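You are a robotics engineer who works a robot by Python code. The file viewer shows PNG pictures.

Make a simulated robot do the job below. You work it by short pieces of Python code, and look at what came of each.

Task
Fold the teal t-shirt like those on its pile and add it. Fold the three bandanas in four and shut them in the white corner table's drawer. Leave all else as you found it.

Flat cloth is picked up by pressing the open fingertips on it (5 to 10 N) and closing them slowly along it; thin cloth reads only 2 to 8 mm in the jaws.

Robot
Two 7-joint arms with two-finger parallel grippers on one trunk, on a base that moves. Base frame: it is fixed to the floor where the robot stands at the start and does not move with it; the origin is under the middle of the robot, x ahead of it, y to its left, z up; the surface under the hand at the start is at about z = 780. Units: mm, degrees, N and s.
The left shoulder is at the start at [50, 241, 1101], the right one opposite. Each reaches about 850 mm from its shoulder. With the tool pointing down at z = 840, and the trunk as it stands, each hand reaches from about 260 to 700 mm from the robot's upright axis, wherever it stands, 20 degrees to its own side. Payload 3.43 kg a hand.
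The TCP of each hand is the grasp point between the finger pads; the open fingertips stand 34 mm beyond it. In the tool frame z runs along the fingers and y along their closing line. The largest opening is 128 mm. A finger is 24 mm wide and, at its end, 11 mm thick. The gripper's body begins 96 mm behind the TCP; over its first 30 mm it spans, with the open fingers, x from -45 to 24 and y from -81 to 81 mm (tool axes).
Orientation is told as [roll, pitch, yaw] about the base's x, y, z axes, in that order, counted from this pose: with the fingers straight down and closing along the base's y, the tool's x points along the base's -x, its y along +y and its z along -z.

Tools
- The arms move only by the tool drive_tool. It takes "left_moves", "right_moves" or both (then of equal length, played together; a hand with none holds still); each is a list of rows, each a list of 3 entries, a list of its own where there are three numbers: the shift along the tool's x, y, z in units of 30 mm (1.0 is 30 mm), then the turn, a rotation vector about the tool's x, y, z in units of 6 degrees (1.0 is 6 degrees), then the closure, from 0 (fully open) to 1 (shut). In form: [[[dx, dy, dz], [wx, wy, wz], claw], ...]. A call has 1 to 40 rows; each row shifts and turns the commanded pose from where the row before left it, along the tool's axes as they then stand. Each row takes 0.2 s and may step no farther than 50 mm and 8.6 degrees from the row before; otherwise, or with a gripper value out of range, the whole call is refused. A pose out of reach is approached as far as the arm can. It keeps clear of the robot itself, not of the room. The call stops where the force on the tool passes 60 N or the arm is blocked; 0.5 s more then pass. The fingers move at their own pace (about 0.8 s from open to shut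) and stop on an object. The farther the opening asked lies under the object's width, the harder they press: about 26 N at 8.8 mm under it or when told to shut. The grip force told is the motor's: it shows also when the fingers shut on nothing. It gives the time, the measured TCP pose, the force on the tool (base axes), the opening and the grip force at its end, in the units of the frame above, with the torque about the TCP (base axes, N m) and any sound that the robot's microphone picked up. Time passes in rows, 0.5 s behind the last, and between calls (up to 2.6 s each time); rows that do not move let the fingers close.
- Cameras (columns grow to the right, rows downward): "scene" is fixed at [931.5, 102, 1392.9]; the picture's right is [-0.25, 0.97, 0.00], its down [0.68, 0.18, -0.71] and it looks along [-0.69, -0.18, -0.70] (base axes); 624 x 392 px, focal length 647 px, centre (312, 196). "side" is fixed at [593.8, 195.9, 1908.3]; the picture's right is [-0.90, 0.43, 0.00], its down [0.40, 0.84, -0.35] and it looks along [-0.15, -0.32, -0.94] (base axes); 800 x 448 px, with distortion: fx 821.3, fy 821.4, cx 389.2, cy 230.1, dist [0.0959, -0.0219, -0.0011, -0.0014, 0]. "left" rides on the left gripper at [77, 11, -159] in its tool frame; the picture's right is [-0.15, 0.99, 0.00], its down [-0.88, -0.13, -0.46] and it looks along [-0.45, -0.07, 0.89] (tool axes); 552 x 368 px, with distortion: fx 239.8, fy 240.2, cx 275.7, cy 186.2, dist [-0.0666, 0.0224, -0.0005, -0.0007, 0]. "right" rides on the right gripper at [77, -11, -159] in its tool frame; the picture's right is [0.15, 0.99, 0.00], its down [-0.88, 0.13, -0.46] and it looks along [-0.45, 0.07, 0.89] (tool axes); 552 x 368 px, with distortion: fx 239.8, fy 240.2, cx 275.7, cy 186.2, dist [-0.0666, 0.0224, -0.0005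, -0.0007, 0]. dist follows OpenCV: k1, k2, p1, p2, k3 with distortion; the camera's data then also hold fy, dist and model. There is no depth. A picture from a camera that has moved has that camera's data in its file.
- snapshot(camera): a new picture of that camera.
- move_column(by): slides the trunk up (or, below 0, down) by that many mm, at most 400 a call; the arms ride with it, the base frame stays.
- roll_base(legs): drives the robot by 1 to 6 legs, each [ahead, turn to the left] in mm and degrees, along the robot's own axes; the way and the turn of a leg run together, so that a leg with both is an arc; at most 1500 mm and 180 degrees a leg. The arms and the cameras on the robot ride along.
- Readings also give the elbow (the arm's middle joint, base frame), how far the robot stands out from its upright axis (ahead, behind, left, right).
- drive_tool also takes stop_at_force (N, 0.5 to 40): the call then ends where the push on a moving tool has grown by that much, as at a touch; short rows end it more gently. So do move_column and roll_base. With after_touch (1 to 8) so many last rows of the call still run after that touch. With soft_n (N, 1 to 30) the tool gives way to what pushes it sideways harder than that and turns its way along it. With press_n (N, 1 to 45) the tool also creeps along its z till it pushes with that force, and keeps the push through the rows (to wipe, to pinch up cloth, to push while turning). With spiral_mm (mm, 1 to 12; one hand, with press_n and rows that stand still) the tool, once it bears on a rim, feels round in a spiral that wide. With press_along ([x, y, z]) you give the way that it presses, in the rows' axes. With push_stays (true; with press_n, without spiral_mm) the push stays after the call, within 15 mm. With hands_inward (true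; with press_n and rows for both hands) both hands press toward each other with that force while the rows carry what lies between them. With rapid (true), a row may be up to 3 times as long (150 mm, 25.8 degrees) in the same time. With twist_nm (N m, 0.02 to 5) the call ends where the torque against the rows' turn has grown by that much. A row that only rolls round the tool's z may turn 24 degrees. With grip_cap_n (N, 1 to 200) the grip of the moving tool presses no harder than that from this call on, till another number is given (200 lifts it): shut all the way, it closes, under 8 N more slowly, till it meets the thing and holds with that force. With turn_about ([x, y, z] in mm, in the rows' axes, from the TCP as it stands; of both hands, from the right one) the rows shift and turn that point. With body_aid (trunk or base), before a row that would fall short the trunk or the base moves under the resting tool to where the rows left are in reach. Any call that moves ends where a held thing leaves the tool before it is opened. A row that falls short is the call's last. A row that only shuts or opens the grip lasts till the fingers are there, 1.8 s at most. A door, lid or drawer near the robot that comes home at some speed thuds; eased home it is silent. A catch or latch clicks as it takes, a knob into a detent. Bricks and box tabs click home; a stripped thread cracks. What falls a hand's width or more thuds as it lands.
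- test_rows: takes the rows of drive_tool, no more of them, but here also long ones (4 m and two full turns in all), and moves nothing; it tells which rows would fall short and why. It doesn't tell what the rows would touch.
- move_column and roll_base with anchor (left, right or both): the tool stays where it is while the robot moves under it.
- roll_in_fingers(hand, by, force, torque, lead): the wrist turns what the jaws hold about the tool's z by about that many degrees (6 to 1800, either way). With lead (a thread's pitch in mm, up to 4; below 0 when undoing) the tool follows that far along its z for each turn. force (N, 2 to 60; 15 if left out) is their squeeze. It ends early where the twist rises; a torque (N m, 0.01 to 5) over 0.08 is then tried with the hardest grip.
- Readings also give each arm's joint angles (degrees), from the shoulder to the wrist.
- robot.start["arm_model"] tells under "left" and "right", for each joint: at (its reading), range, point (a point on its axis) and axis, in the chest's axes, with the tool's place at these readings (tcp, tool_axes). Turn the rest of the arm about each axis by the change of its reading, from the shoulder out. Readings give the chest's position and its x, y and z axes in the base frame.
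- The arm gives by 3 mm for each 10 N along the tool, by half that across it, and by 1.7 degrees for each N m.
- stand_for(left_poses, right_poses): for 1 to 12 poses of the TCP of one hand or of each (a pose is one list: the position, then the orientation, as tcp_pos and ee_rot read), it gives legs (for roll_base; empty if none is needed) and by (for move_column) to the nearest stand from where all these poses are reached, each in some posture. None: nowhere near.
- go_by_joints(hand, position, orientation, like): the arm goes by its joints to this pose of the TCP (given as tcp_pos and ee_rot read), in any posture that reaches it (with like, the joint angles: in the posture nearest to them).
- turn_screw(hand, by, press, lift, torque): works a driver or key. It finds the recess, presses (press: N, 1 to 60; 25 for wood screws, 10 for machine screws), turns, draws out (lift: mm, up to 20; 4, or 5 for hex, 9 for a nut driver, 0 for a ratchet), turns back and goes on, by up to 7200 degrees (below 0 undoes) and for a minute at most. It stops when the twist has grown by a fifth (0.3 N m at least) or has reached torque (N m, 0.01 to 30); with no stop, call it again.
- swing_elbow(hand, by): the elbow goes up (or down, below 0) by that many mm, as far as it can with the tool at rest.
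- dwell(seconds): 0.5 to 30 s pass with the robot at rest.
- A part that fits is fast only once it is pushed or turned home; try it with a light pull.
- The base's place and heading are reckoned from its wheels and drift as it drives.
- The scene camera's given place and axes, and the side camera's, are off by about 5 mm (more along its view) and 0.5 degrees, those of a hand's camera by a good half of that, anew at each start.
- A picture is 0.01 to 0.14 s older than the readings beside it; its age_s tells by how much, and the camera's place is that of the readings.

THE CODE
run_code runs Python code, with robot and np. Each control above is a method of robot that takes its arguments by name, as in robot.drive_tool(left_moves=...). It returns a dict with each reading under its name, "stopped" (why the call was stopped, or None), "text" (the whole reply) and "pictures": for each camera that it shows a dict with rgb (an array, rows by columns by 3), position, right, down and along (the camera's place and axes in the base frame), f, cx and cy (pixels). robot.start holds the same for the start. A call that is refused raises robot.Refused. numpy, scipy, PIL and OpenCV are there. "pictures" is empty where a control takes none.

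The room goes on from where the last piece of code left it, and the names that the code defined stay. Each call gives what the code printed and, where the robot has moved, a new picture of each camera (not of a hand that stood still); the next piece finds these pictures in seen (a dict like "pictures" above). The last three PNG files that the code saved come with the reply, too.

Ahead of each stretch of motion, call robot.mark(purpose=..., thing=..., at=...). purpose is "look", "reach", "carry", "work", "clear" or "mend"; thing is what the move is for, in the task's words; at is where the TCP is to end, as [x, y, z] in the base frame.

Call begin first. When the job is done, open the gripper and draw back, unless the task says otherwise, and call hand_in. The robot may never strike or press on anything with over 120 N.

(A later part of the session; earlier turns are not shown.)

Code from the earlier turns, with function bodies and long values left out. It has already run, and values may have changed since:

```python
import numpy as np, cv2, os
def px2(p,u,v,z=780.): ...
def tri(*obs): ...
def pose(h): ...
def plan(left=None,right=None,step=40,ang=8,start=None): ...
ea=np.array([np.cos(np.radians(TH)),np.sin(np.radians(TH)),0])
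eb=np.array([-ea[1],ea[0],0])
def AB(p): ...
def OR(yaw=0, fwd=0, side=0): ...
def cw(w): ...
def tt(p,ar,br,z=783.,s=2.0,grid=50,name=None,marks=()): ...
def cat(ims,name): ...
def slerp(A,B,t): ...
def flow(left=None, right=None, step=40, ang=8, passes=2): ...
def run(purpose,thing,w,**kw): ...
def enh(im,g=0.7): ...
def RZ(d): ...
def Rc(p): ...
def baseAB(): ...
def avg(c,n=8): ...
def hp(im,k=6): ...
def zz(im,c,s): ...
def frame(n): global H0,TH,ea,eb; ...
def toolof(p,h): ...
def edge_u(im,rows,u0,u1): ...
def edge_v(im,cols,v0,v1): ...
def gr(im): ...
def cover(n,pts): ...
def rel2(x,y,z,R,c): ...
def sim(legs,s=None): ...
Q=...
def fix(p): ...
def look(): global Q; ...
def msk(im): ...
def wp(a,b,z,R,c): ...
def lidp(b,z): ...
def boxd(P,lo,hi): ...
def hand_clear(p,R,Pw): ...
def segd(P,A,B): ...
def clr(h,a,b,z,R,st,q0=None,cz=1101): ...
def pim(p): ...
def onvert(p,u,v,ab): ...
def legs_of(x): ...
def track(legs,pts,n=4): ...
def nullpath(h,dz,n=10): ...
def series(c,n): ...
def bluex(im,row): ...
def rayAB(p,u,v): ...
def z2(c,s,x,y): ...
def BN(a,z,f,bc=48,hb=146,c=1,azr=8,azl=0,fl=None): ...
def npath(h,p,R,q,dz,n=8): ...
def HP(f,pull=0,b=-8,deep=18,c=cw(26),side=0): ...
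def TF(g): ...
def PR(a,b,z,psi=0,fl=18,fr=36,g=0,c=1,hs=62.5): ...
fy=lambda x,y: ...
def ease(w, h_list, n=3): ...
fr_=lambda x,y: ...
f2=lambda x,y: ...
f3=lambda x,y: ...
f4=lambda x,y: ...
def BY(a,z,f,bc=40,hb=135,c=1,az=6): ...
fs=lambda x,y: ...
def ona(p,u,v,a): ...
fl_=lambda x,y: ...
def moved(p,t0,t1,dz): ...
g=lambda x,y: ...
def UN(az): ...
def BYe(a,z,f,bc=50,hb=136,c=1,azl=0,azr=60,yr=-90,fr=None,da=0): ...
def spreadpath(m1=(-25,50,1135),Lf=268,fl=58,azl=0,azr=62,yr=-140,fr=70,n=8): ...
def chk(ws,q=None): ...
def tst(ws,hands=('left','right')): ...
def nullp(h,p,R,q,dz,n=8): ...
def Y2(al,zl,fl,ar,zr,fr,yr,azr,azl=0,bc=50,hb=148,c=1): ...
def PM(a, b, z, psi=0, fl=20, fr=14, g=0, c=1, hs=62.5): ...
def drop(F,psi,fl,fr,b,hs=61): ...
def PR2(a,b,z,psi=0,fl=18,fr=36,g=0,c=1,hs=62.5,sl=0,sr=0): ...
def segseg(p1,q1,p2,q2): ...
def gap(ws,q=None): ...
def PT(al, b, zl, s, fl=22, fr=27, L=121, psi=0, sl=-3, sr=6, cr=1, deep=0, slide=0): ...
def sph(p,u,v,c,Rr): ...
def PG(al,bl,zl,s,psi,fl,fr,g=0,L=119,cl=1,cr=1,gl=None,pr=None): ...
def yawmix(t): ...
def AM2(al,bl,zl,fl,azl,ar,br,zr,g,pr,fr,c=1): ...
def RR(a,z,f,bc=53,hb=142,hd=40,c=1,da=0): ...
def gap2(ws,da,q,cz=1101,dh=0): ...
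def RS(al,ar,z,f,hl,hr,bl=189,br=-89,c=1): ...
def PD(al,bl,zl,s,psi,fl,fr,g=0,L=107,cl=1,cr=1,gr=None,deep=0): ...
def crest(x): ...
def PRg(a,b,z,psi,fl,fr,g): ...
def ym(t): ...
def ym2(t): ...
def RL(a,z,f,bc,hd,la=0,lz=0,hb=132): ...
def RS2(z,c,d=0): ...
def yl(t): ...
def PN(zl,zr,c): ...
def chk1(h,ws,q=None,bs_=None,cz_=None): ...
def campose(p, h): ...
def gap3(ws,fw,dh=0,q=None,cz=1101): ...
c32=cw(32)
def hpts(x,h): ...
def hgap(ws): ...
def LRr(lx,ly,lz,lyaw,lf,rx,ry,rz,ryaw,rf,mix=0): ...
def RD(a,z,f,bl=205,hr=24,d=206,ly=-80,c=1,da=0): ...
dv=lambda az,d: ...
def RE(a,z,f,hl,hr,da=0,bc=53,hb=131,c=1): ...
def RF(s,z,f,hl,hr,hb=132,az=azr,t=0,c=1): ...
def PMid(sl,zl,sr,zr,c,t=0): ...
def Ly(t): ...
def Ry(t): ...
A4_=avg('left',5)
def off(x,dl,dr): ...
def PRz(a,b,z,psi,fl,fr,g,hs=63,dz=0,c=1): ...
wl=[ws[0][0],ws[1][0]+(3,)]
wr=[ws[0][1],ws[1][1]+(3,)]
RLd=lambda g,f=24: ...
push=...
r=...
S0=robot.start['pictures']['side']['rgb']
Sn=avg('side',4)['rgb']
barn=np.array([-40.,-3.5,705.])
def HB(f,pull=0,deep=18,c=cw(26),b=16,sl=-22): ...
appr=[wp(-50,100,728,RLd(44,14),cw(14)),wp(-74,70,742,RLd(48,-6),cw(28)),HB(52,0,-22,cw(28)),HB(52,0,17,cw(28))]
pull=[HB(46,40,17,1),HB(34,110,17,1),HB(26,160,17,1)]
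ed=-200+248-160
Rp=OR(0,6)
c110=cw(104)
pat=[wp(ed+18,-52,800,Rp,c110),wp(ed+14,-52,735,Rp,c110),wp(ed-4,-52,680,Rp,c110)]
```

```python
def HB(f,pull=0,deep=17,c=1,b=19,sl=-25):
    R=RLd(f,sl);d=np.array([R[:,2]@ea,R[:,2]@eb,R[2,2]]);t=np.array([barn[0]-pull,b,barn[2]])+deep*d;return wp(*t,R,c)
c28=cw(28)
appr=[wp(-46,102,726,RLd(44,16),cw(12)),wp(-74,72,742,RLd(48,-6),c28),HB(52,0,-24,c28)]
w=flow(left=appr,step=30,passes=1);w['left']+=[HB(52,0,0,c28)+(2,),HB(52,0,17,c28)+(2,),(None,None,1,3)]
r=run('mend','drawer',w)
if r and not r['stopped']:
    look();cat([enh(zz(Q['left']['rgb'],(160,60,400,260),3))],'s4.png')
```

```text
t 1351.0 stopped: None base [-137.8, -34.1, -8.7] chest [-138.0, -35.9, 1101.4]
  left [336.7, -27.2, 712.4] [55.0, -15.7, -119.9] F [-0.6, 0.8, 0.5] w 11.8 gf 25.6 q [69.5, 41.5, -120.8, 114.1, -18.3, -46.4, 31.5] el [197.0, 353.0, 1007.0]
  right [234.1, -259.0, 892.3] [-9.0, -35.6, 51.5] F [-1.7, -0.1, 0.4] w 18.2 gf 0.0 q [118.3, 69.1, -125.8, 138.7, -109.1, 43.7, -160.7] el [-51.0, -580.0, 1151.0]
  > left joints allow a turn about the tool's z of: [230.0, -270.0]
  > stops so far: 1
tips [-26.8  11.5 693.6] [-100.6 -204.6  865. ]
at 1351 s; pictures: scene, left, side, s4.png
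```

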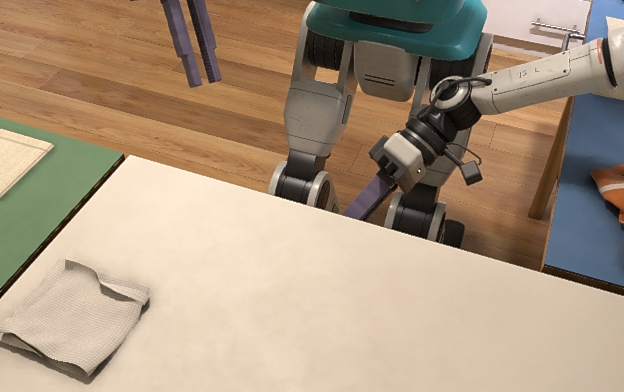

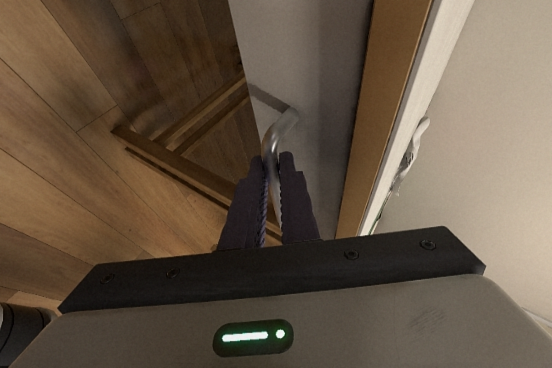

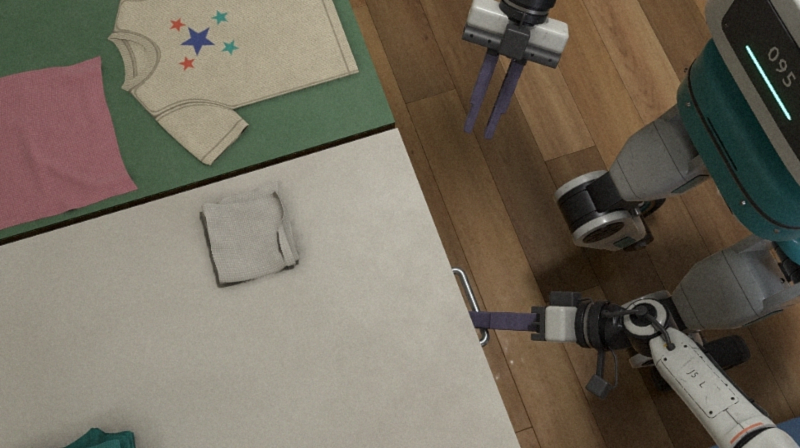

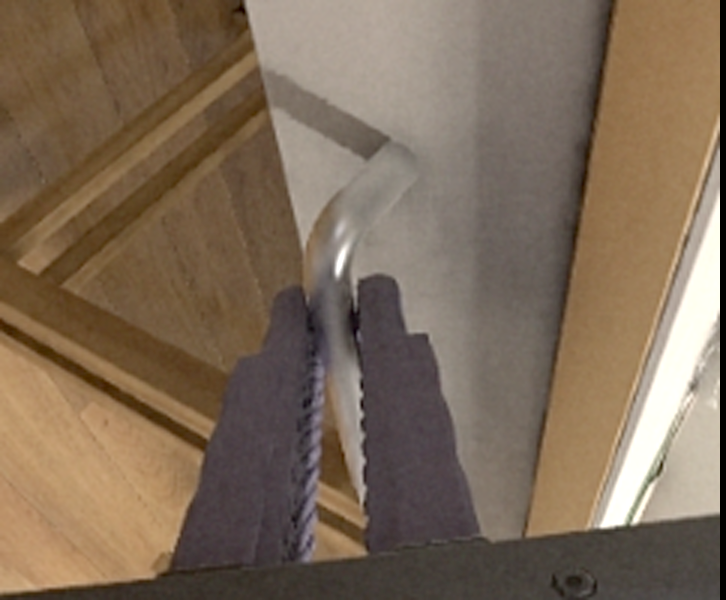

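```python
c104=cw(104)
wl=[HB(51,8)+(2,),HB(46,45)+(2,),HB(36,110)+(3,),HB(29,152)+(2,),HB(27,165)+(2,)]
R0r=pose('right')[1];Rp=OR(0,6)
wr=[wp(-98,-198,862,slerp(R0r,Rp,0.15),cw(30)),wp(-94,-180,856,slerp(R0r,Rp,0.35),cw(50)),wp(-90,-140,846,slerp(R0r,Rp,0.65),cw(80)),wp(-88,-110,836,slerp(R0r,Rp,0.85),c104),wp(-88,-90,826,Rp,c104)]
hgap(list(zip(wl,wr)))
r=run('mend','drawer',{'left':wl,'right':wr})
look();R7=avg('right',6);L7=avg('left',3)
cat([enh(zz(Q['scene']['rgb'],(190,110,510,280),2.8)),enh(zz(Q['side']['rgb'],(420,160,640,430),3))],'s1.png')
cat([enh(zz(R7['rgb'],(180,0,500,230),2.8)),enh(zz(L7['rgb'],(250,40,552,270),2.8))],'s2.png')
```

```text
hand gap [195, 169, 139, 122, 114]
t 1353.7 stopped: None base [-137.8, -34.1, -8.7] chest [-137.7, -36.1, 1101.4]
  left [183.1, -2.5, 719.8] [30.2, -21.7, -110.9] F [10.5, -4.7, -0.3] w 11.8 gf 26.4 q [74.9, 45.1, -126.9, 137.4, 6.2, -55.5, 27.0] el [194.0, 369.0, 1030.0]
  right [277.5, -134.8, 859.7] [0.1, -6.0, -9.1] F [-0.7, -2.0, -0.7] w 104.3 gf 0.1 q [108.7, 17.1, -112.2, 104.3, -82.1, 69.5, -95.9] el [150.0, -397.0, 1191.0]
  > left joints allow a turn about the tool's z of: [220.0, -250.0]
  > right joints allow a turn about the tool's z of: [290.0, -70.0]
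  > stops so far: 1
tips [-192.    11.7  692.5] [-88.5 -89.4 825.9]
right noise 3.777730591899316
left noise 4.254524228263806
at 1354 s; pictures: scene, right, left, side, s1.png, s2.png
```

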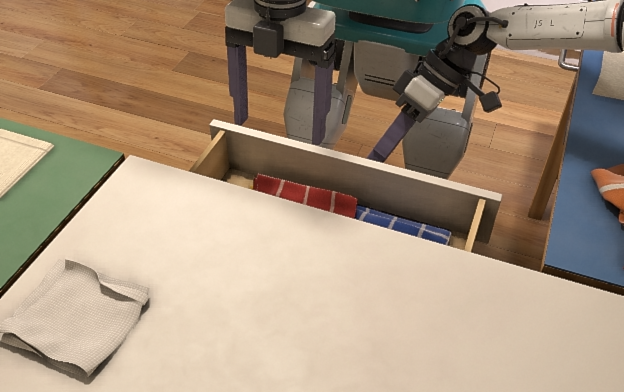

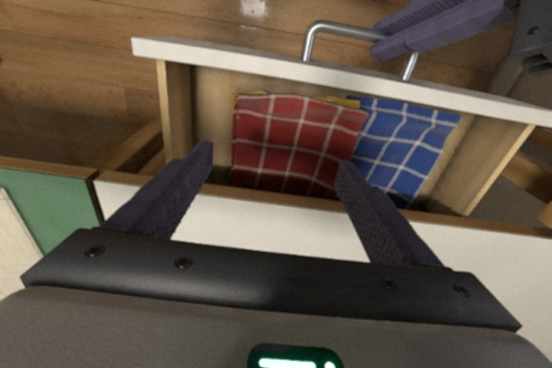

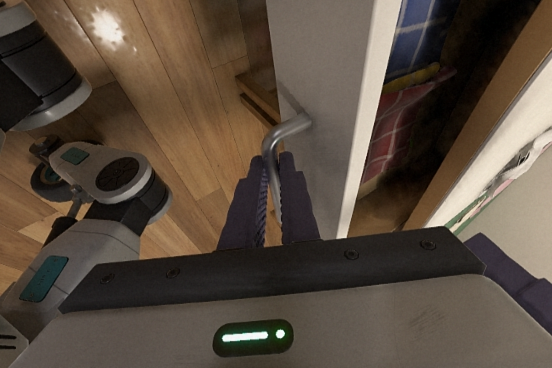

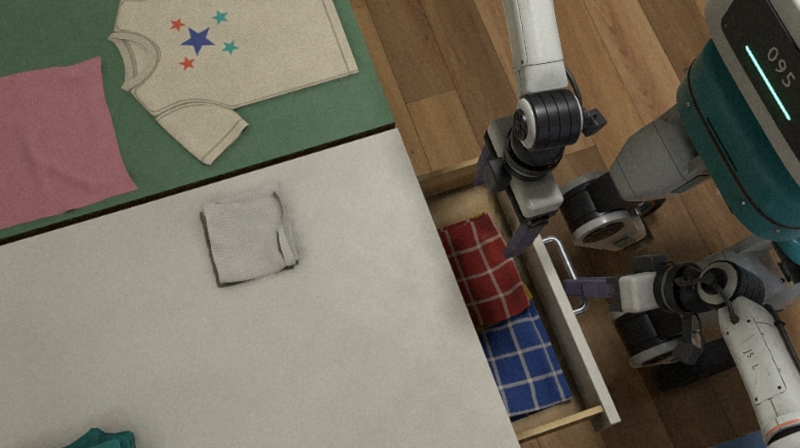

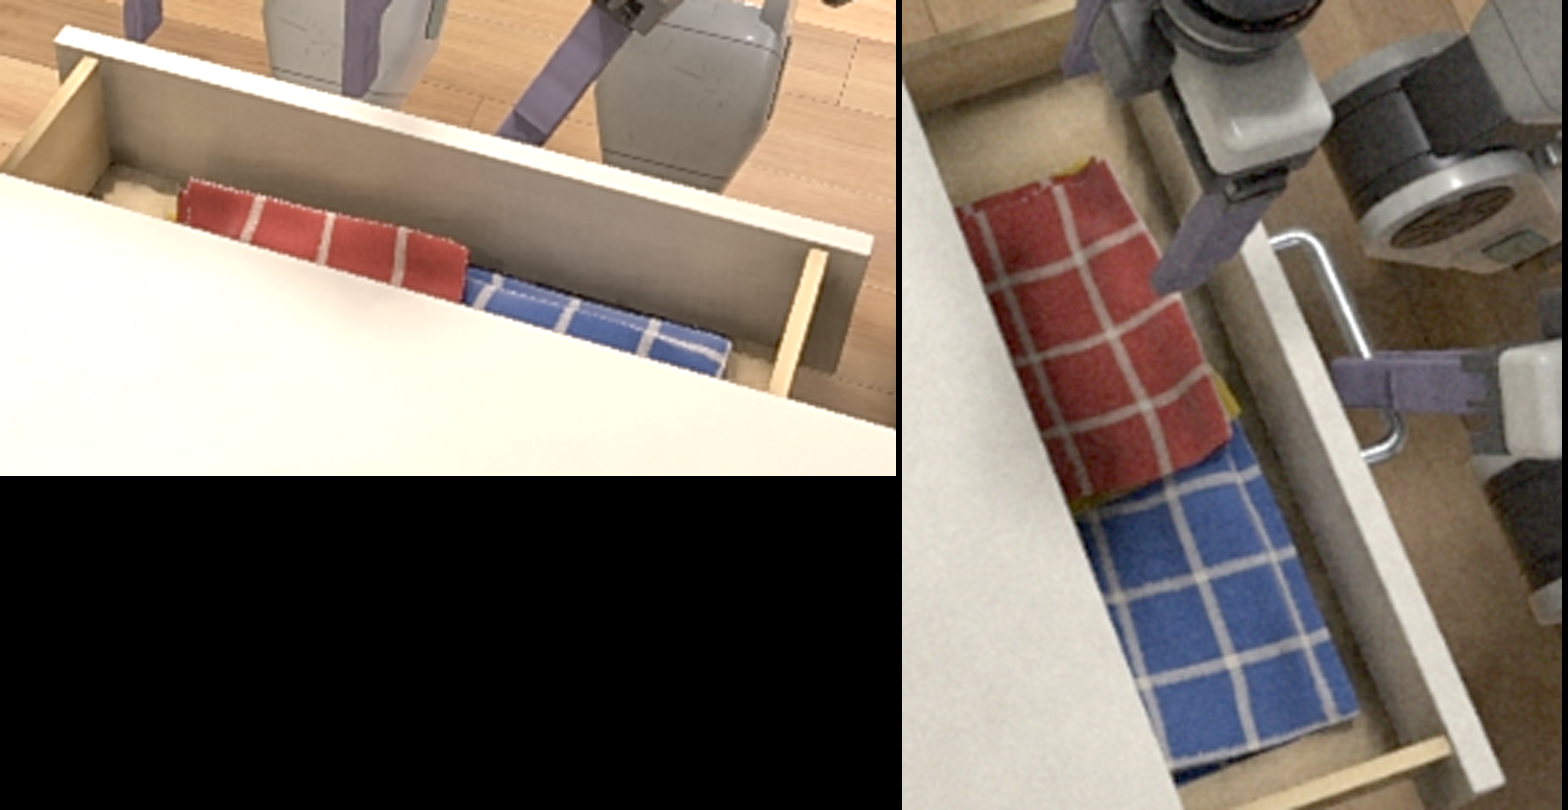

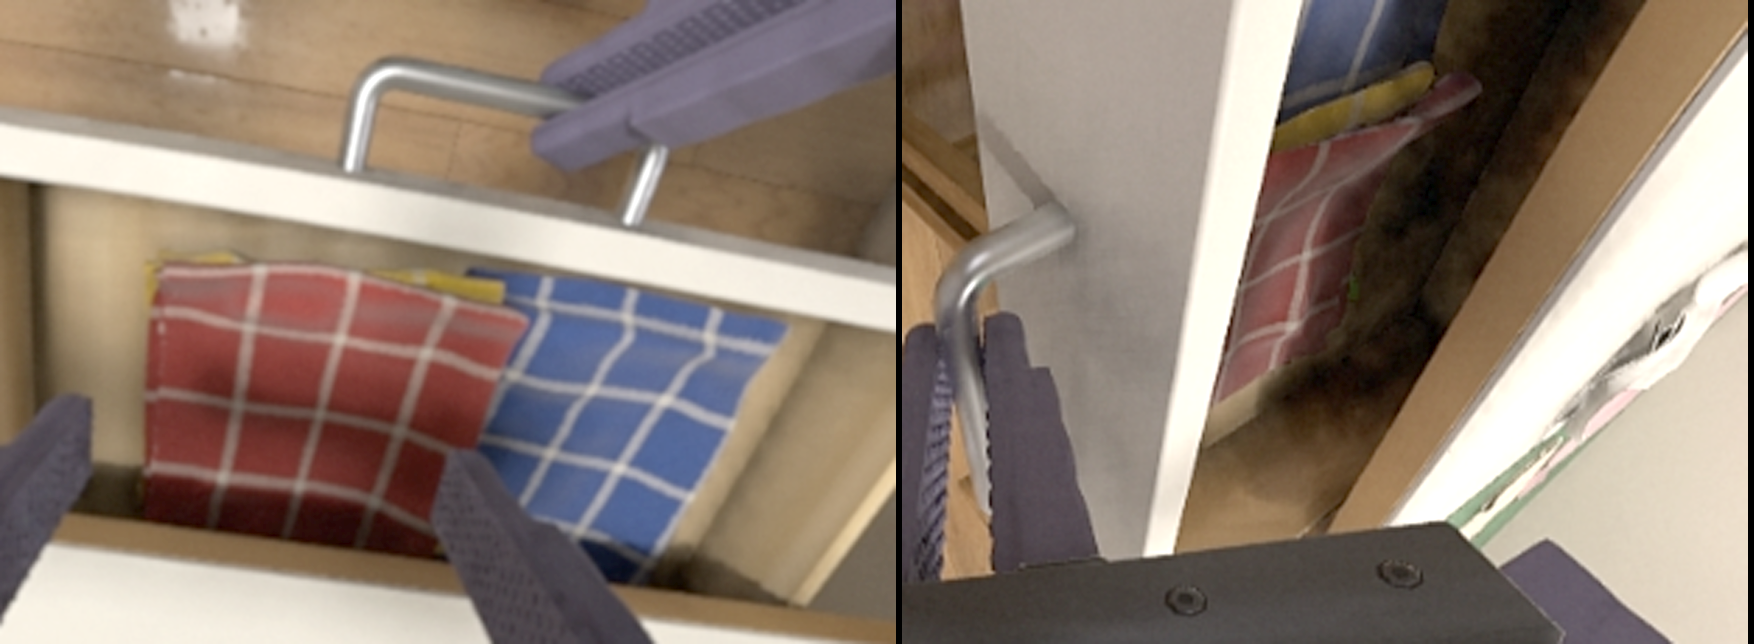

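```python
cr_=(180,0,500,230);cs_=(420,160,640,430);cc_=(190,110,510,280)
P={'cR':((163,265),(1103,162),(190,180)),'e1':((258,268),(1140,228),(260,197)),'e2':((355,273),(1178,295),(331,213)),'e3':((447,298),(1212,372),(403,228)),'cL':((528,318),(1231,437),(467,248)),'x1':((250,325),(1080,258),None),'x2':((340,338),(1110,335),None),'x3':((428,355),(1147,405),None),'z1':((238,408),(1000,287),None),'z2':((320,417),(1028,360),None),'z3':((398,435),(1058,432),None),'navy1':((712,343),(1232,662),None),'navy2':((665,400),(1143,683),None),'navyc':((787,327),(1357,713),(730,342)),'yc':((504,283),(1241,412),None)}
for k,(a_,b_,c_) in P.items():
    o=[(R7,*z2(cr_,2.8,*a_)),(Q['side'],*z2(cs_,3,b_[0]-902,b_[1]))]+([(Q['scene'],*z2(cc_,2.8,*c_))] if c_ else [])
    X,e=tri(*o);print(k,AB(X).round(),np.round(e,1))
print('front inner top',[AB(px2(R7,*z2(cr_,2.8,u,v),757)).round() for u,v in[(100,190),(450,240)]])
```

```text
cR [-112. -137.  706.] [5.9 7.4 9.1]
e1 [-117.  -96.  703.] [5.  6.7 8.9]
e2 [-122.  -55.  702.] [3.5 6.3 8. ]
e3 [-120.  -11.  706.] [4.3 4.  7.3]
cL [-117.   26.  708.] [3.  5.8 7.6]
x1 [ -83. -102.  672.] [1. 1.]
x2 [-83. -56. 672.] [1.7 1.7]
x3 [-85. -12. 683.] [1.4 1.4]
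z1 [ -37. -101.  670.] [0.1 0.1]
z2 [-38. -57. 670.] [1.4 1.4]
z3 [-38. -14. 678.] [1.2 1.2]
navy1 [-97. 130. 668.] [19.1 19.1]
navy2 [-56. 127. 653.] [22.5 22.5]
navyc [-129.  170.  680.] [2.5 5.6 7.3]
yc [-127.   10.  696.] [2.1 2.1]
front inner top [array([-148., -159.,  757.]), array([-151.,  -35.,  757.])]
at 1354 s; pictures: none, as the robot has not moved
```

```python
Rp=OR(0,4);Lnow=(*pose('left'),1)
p1=[wp(-94,-68,780,Rp,c104),wp(-103,-59,738,Rp,c104),wp(-108,-58,718,Rp,c104)];p2=wp(-117,-58,660,Rp,c104)
hgap([(Lnow,x) for x in p1+[p2]])
r=run('mend','red bandana',flow(right=p1,step=30,passes=1),quiet=True)
if r and not r['stopped']:
    r=run('mend','red bandana',{'right':[p2+(14,)]},stop_at_force=6)
    look();cat([enh(zz(Q['right']['rgb'],(130,40,450,270),2.8)),enh(zz(Q['scene']['rgb'],(190,110,510,280),2.8))],'s3.png')
```

```text
hand gap [81, 51, 44, 31]
tips [-192.3   11.8  692.5] [-107.1  -59.1  718.1]
t 1358.7 stopped: stopped in row 13 (right hand): the force on the tool changed by as much as was asked; the commanded pose now lies on the row's line, as far along as the tool got base [-137.9, -34.0, -8.6] chest [-138.2, -35.8, 1100.4]
  left [182.7, -2.4, 719.8] [30.1, -21.7, -110.8] F [1.2, -1.4, -0.2] w 11.8 gf 26.0 q [75.0, 45.0, -126.8, 137.5, 6.6, -55.6, 26.9] el [194.0, 369.0, 1029.0]
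  right [257.5, -98.9, 708.0] [0.3, -4.1, -9.2] F [-0.5, -0.4, 1.8] w 104.3 gf 0.0 q [92.4, 6.4, -122.2, 96.0, -95.8, 57.8, -87.4] el [180.0, -345.0, 1103.0]
  > right joints allow a turn about the tool's z of: [300.0, -80.0]
  > stops so far: 1
  > stopped in row 13 (right hand): the force on the tool changed by as much as was asked; the commanded pose now lies on the row's line, as far along as the tool got
tips [-192.4   11.8  692.5] [-115.1  -57.1  674.1]
at 1359 s; pictures: scene, right, side, s3.png
```

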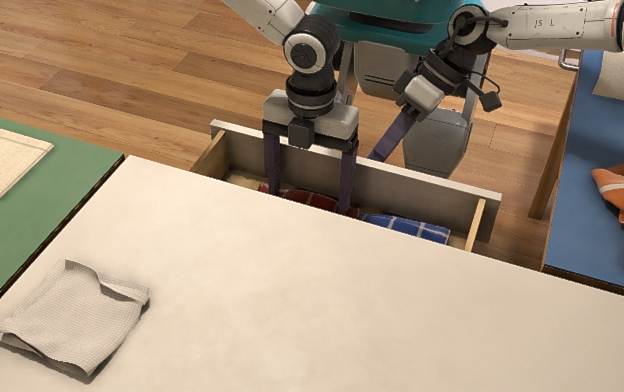

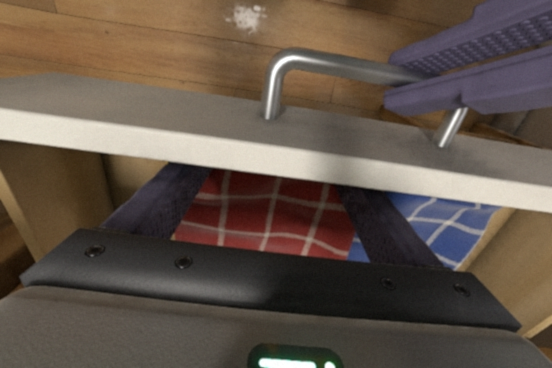

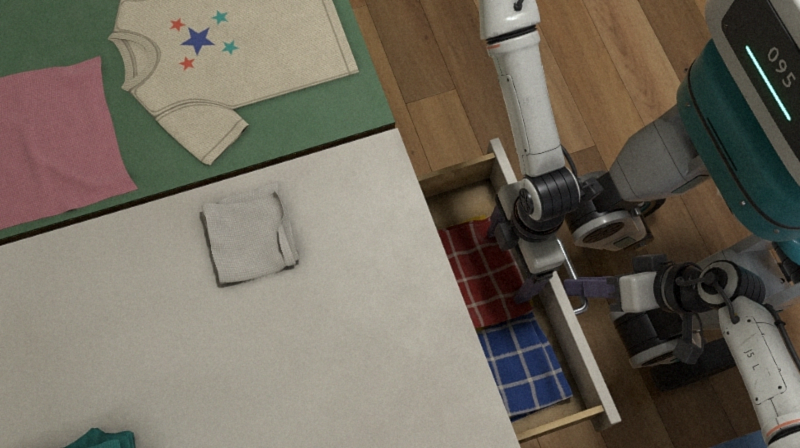

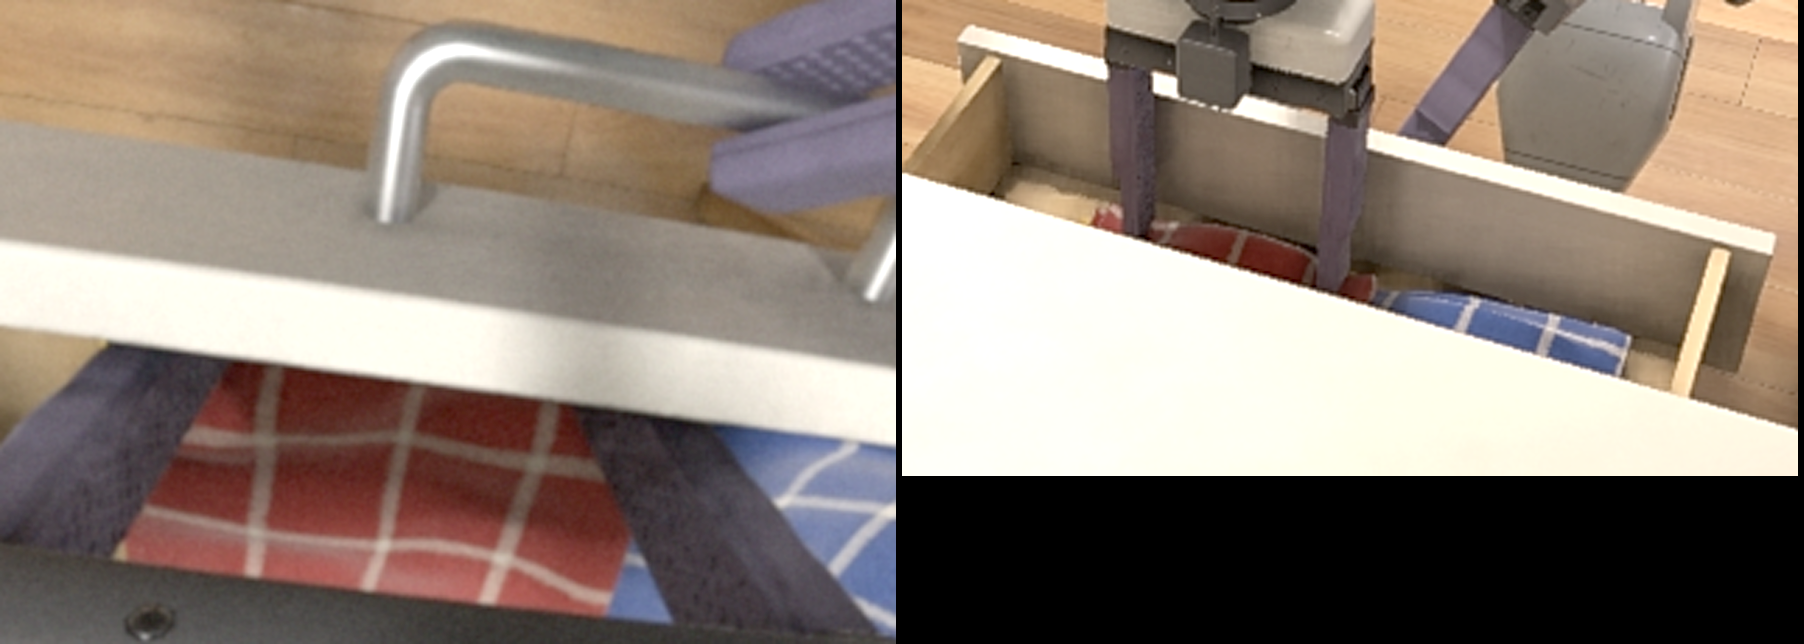

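```python
r=run('clear','red bandana',{'right':[wp(-114,-57,690,Rp,c104)+(2,),wp(-106,-57,735,Rp,c104)+(2,),wp(-92,-60,790,Rp,cw(80))+(2,)]},quiet=True)
look();R7=avg('right',6);Sd=fix(avg('side',4))
cat([enh(zz(Q['scene']['rgb'],cc_,2.8)),enh(zz(Sd['rgb'],cs_,3))],'s4.png')
cat([enh(zz(R7['rgb'],(150,20,470,250),2.8))],'s1.png')
```

```text
tips [-192.4   11.8  692.5] [-92.  -59.7 788.7]
right noise 3.5746975960438805
side noise 1.9280079235735181
at 1361 s; pictures: scene, right, side, s4.png, s1.png
```

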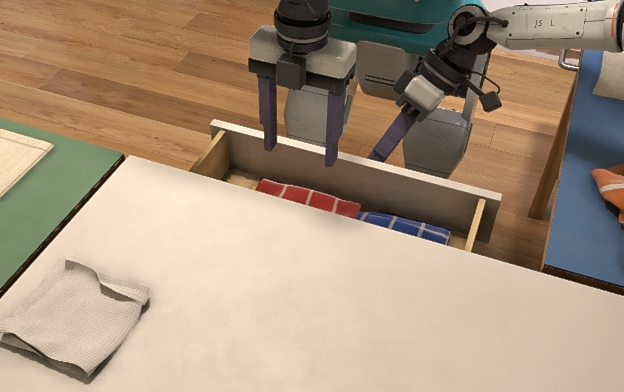

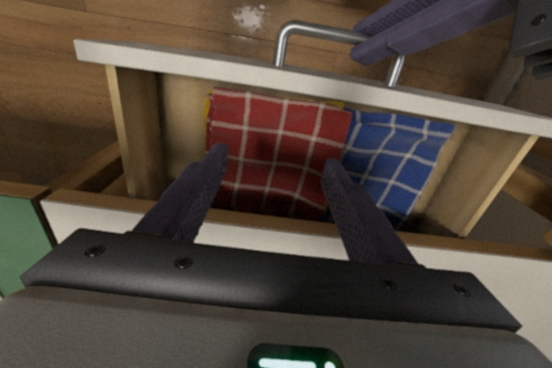

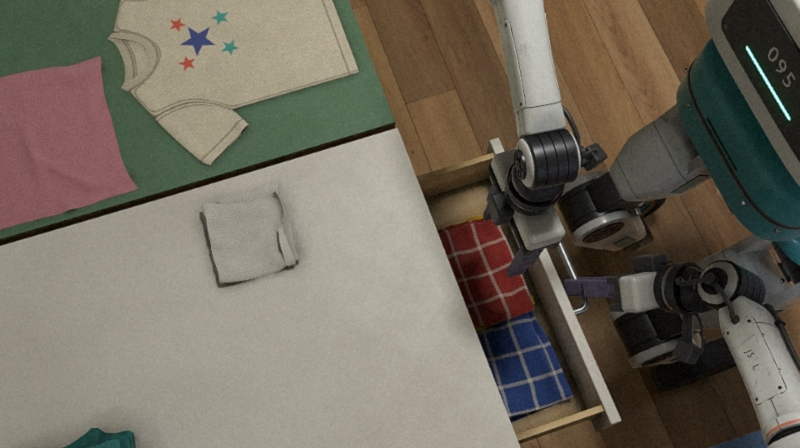

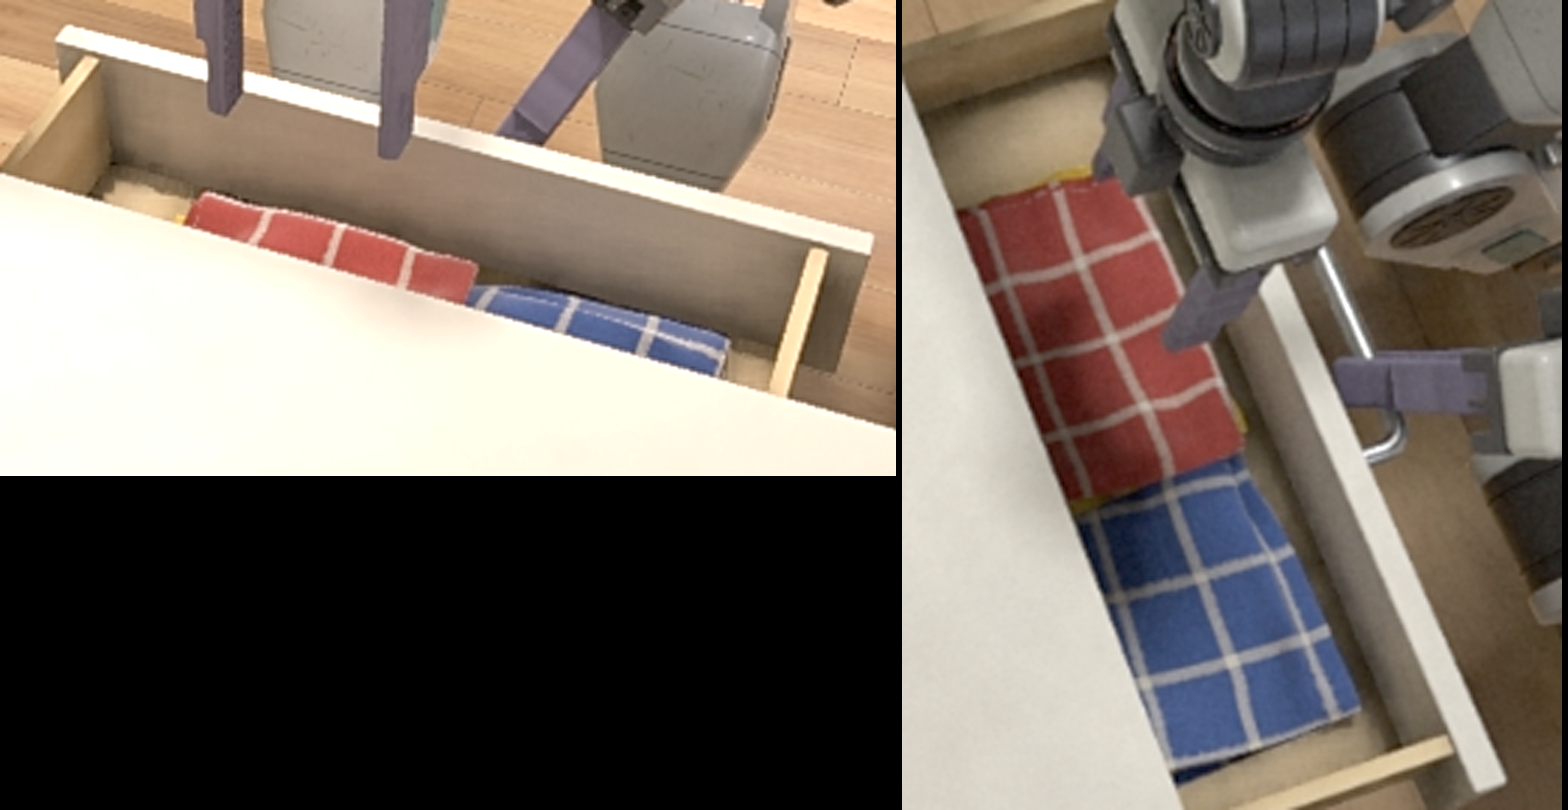

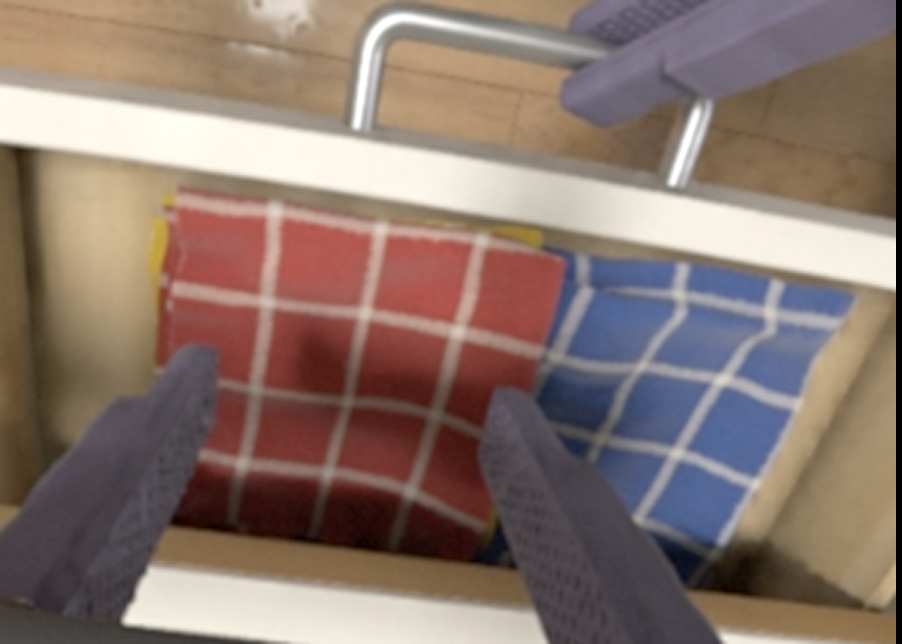

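```python
cr2=(150,20,470,250)
P={'e1':((275,203),(1152,238),(270,210)),'e3':((484,235),(1218,382),(412,250)),'cL':((566,259),(1243,448),(477,263)),'x1':((267,302),(1083,262),None),'x2':((368,315),(1113,340),None),'x3':((458,333),(1148,407),None),'n1':((680,297),(1280,553),(572,308)),'n2':((775,315),(1305,640),(652,328)),'n3':((643,368),(1202,577),None),'n4':((722,381),(1232,662),None),'n5':((678,454),(1143,683),None)}
for k,(a_,b_,c_) in P.items():
    o=[(R7,*z2(cr2,2.8,*a_)),(Sd,*z2(cs_,3,b_[0]-902,b_[1]))]
    X,e=tri(*o);print(k,AB(X).round(),np.round(e,1),AB(tri(*o,(Q['scene'],*z2(cc_,2.8,*c_)))[0]).round() if c_ else '')
```

```text
e1 [-125. -102.  664.] [1.1 1.1] [-127.  -95.  685.]
e3 [-127.  -12.  679.] [3.1 3.1] [-128.   -8.  684.]
cL [-124.   25.  684.] [2.3 2.3] [-126.   29.  689.]
x1 [ -83. -100.  672.] [0.2 0.2] 
x2 [-83. -54. 671.] [0.9 0.9] 
x3 [-85. -12. 682.] [0.4 0.4] 
n1 [-119.   81.  687.] [0.2 0.2] [-120.   85.  685.]
n2 [-116.  126.  686.] [2.6 2.6] [-117.  130.  687.]
n3 [-80.  80. 679.] [1.7 1.7] 
n4 [-79. 123. 675.] [1.4 1.4] 
n5 [-34. 119. 672.] [2.1 2.1]
at 1361 s; pictures: none, as the robot has not moved
```

```python
R0r=pose('right')[1];Rw=RZ(10)@OR(0,24)
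wl=[HB(27,159)+(2,),HB(30,140)+(2,),HB(38,95)+(3,),HB(47,42)+(3,),HB(51,14)+(3,),HB(52,7)+(2,)]
wr=[wp(-84,-85,830,slerp(R0r,Rw,0.2),cw(60)),wp(-70,-125,860,slerp(R0r,Rw,0.45),cw(44)),wp(-48,-175,880,slerp(R0r,Rw,0.75),c32),wp(-32,-205,885,slerp(R0r,Rw,0.95),c32),wp(-28,-212,885,Rw,c32),wp(-28,-212,885,Rw,c32)]
hgap(list(zip(wl,wr)))
r=run('work','drawer',{'left':wl,'right':wr})
if r and not r['stopped']:
    P_,R_=pose('left')
    r=run('work','drawer',{'left':[(P_+ea*20,R_,1,20)]},stop_at_force=8)
Sn=avg('side',4)['rgb']
cat([enh(zz(S0,(420,240,520,370),5)),enh(zz(Sn,(420,240,520,370),5))],'s2.png')
```

```text
hand gap [108, 141, 184, 207, 211, 210]
t 1364.2 stopped: None base [-137.8, -34.0, -8.6] chest [-138.5, -35.6, 1101.4]
  left [322.1, -24.9, 713.0] [53.9, -15.7, -119.2] F [-11.1, 3.0, -1.4] w 11.8 gf 25.6 q [69.2, 42.0, -121.0, 116.7, -17.0, -48.6, 30.3] el [196.0, 355.0, 1006.0]
  right [306.2, -265.6, 916.6] [0.0, -24.2, 0.4] F [-1.4, 2.1, -0.3] w 31.4 gf 0.0 q [118.4, 44.1, -116.8, 120.9, -98.9, 64.6, -110.5] el [55.0, -513.0, 1205.0]
  > left joints allow a turn about the tool's z of: [230.0, -270.0]
  > right joints allow a turn about the tool's z of: [280.0, -60.0]
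  > stops so far: 1
tips [-41.8  11.7 693.7] [ -28.8 -211.6  885.6]
t 1368.6 stopped: stopped in row 19 (left hand): the force on the tool changed by as much as was asked; the commanded pose now lies on the row's line, as far along as the tool got base [-137.7, -34.1, -8.7] chest [-137.8, -35.9, 1101.4]
  left [336.4, -27.2, 713.0] [54.1, -15.6, -119.2] F [-2.1, 0.0, -2.2] w 11.8 gf 26.1 q [69.5, 41.5, -120.0, 114.5, -15.9, -46.7, 29.8] el [198.0, 353.0, 1007.0]
  right [306.7, -265.8, 916.2] [0.0, -24.1, 0.4] F [-1.4, 1.5, -0.2] w 31.4 gf 0.1 q [118.4, 44.1, -116.8, 120.9, -98.9, 64.6, -110.5] el [55.0, -513.0, 1205.0]
  > left joints allow a turn about the tool's z of: [230.0, -270.0]
  > stops so far: 1
  > stopped in row 19 (left hand): the force on the tool changed by as much as was asked; the commanded pose now lies on the row's line, as far along as the tool got
tips [-27.2  11.8 693.8] [ -28.4 -211.7  885.2]
side noise 1.9275133968836742
at 1369 s; pictures: scene, right, left, side, s2.png
```

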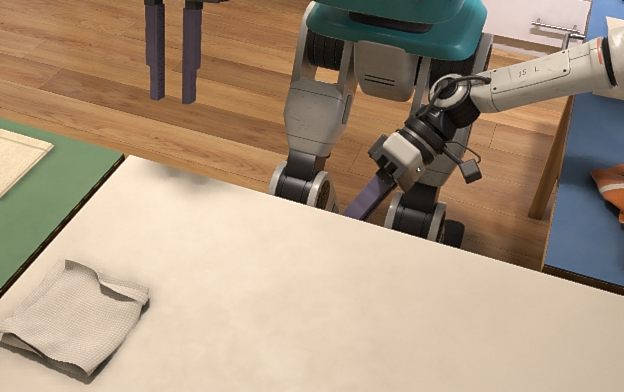

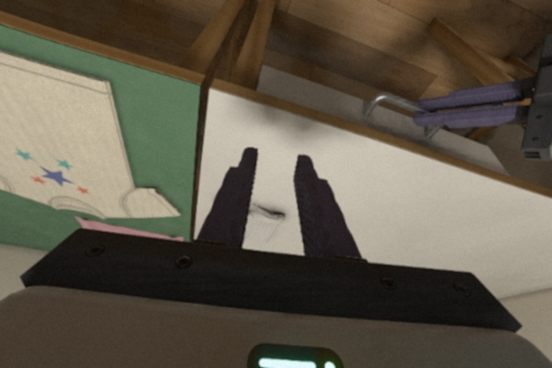

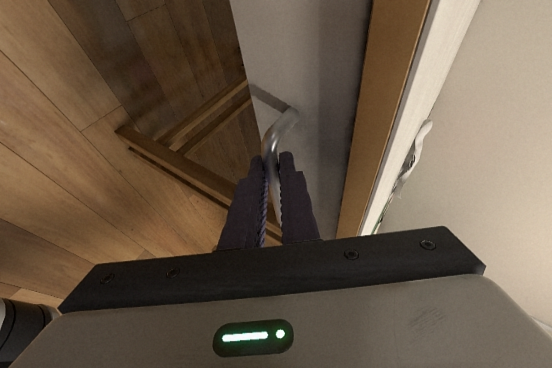

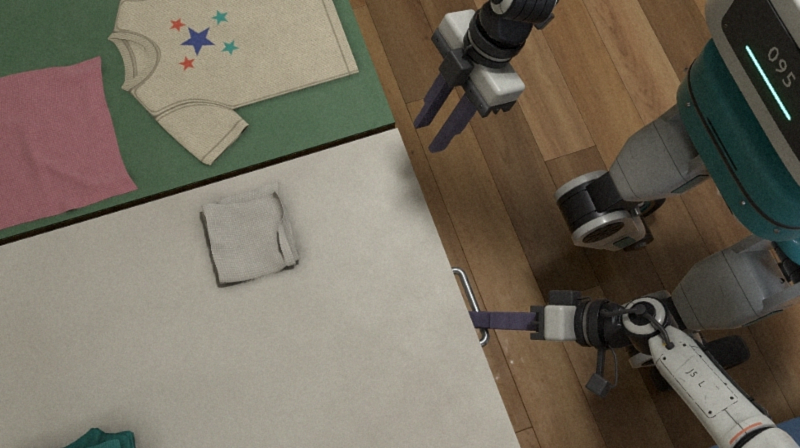

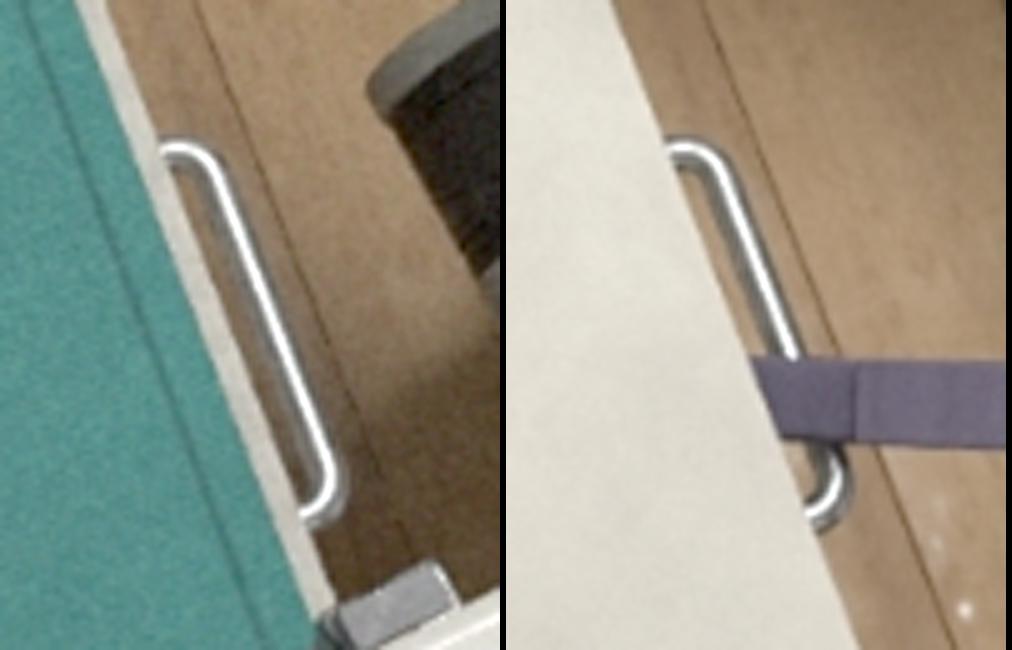

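```python
Sd=fix(avg('side',16));Sc=fix(avg('scene',12))
cat([hp(tt(Sd,(170,335),(-285,-100),786,4.6,grid=20),2.5),hp(tt(Sc,(170,335),(-285,-100),786,4.6,grid=20),1.8)],'s3.png')
cat([hp(zz(Sc['rgb'],(0,245,160,390),6),1.8),hp(zz(A4_['rgb'],(440,0,552,165),5.3),1.8)],'s4.png')
```

```text
side noise 2.3024573313166172
scene noise 0.6390922807446744
at 1369 s; pictures: s3.png, s4.png
```

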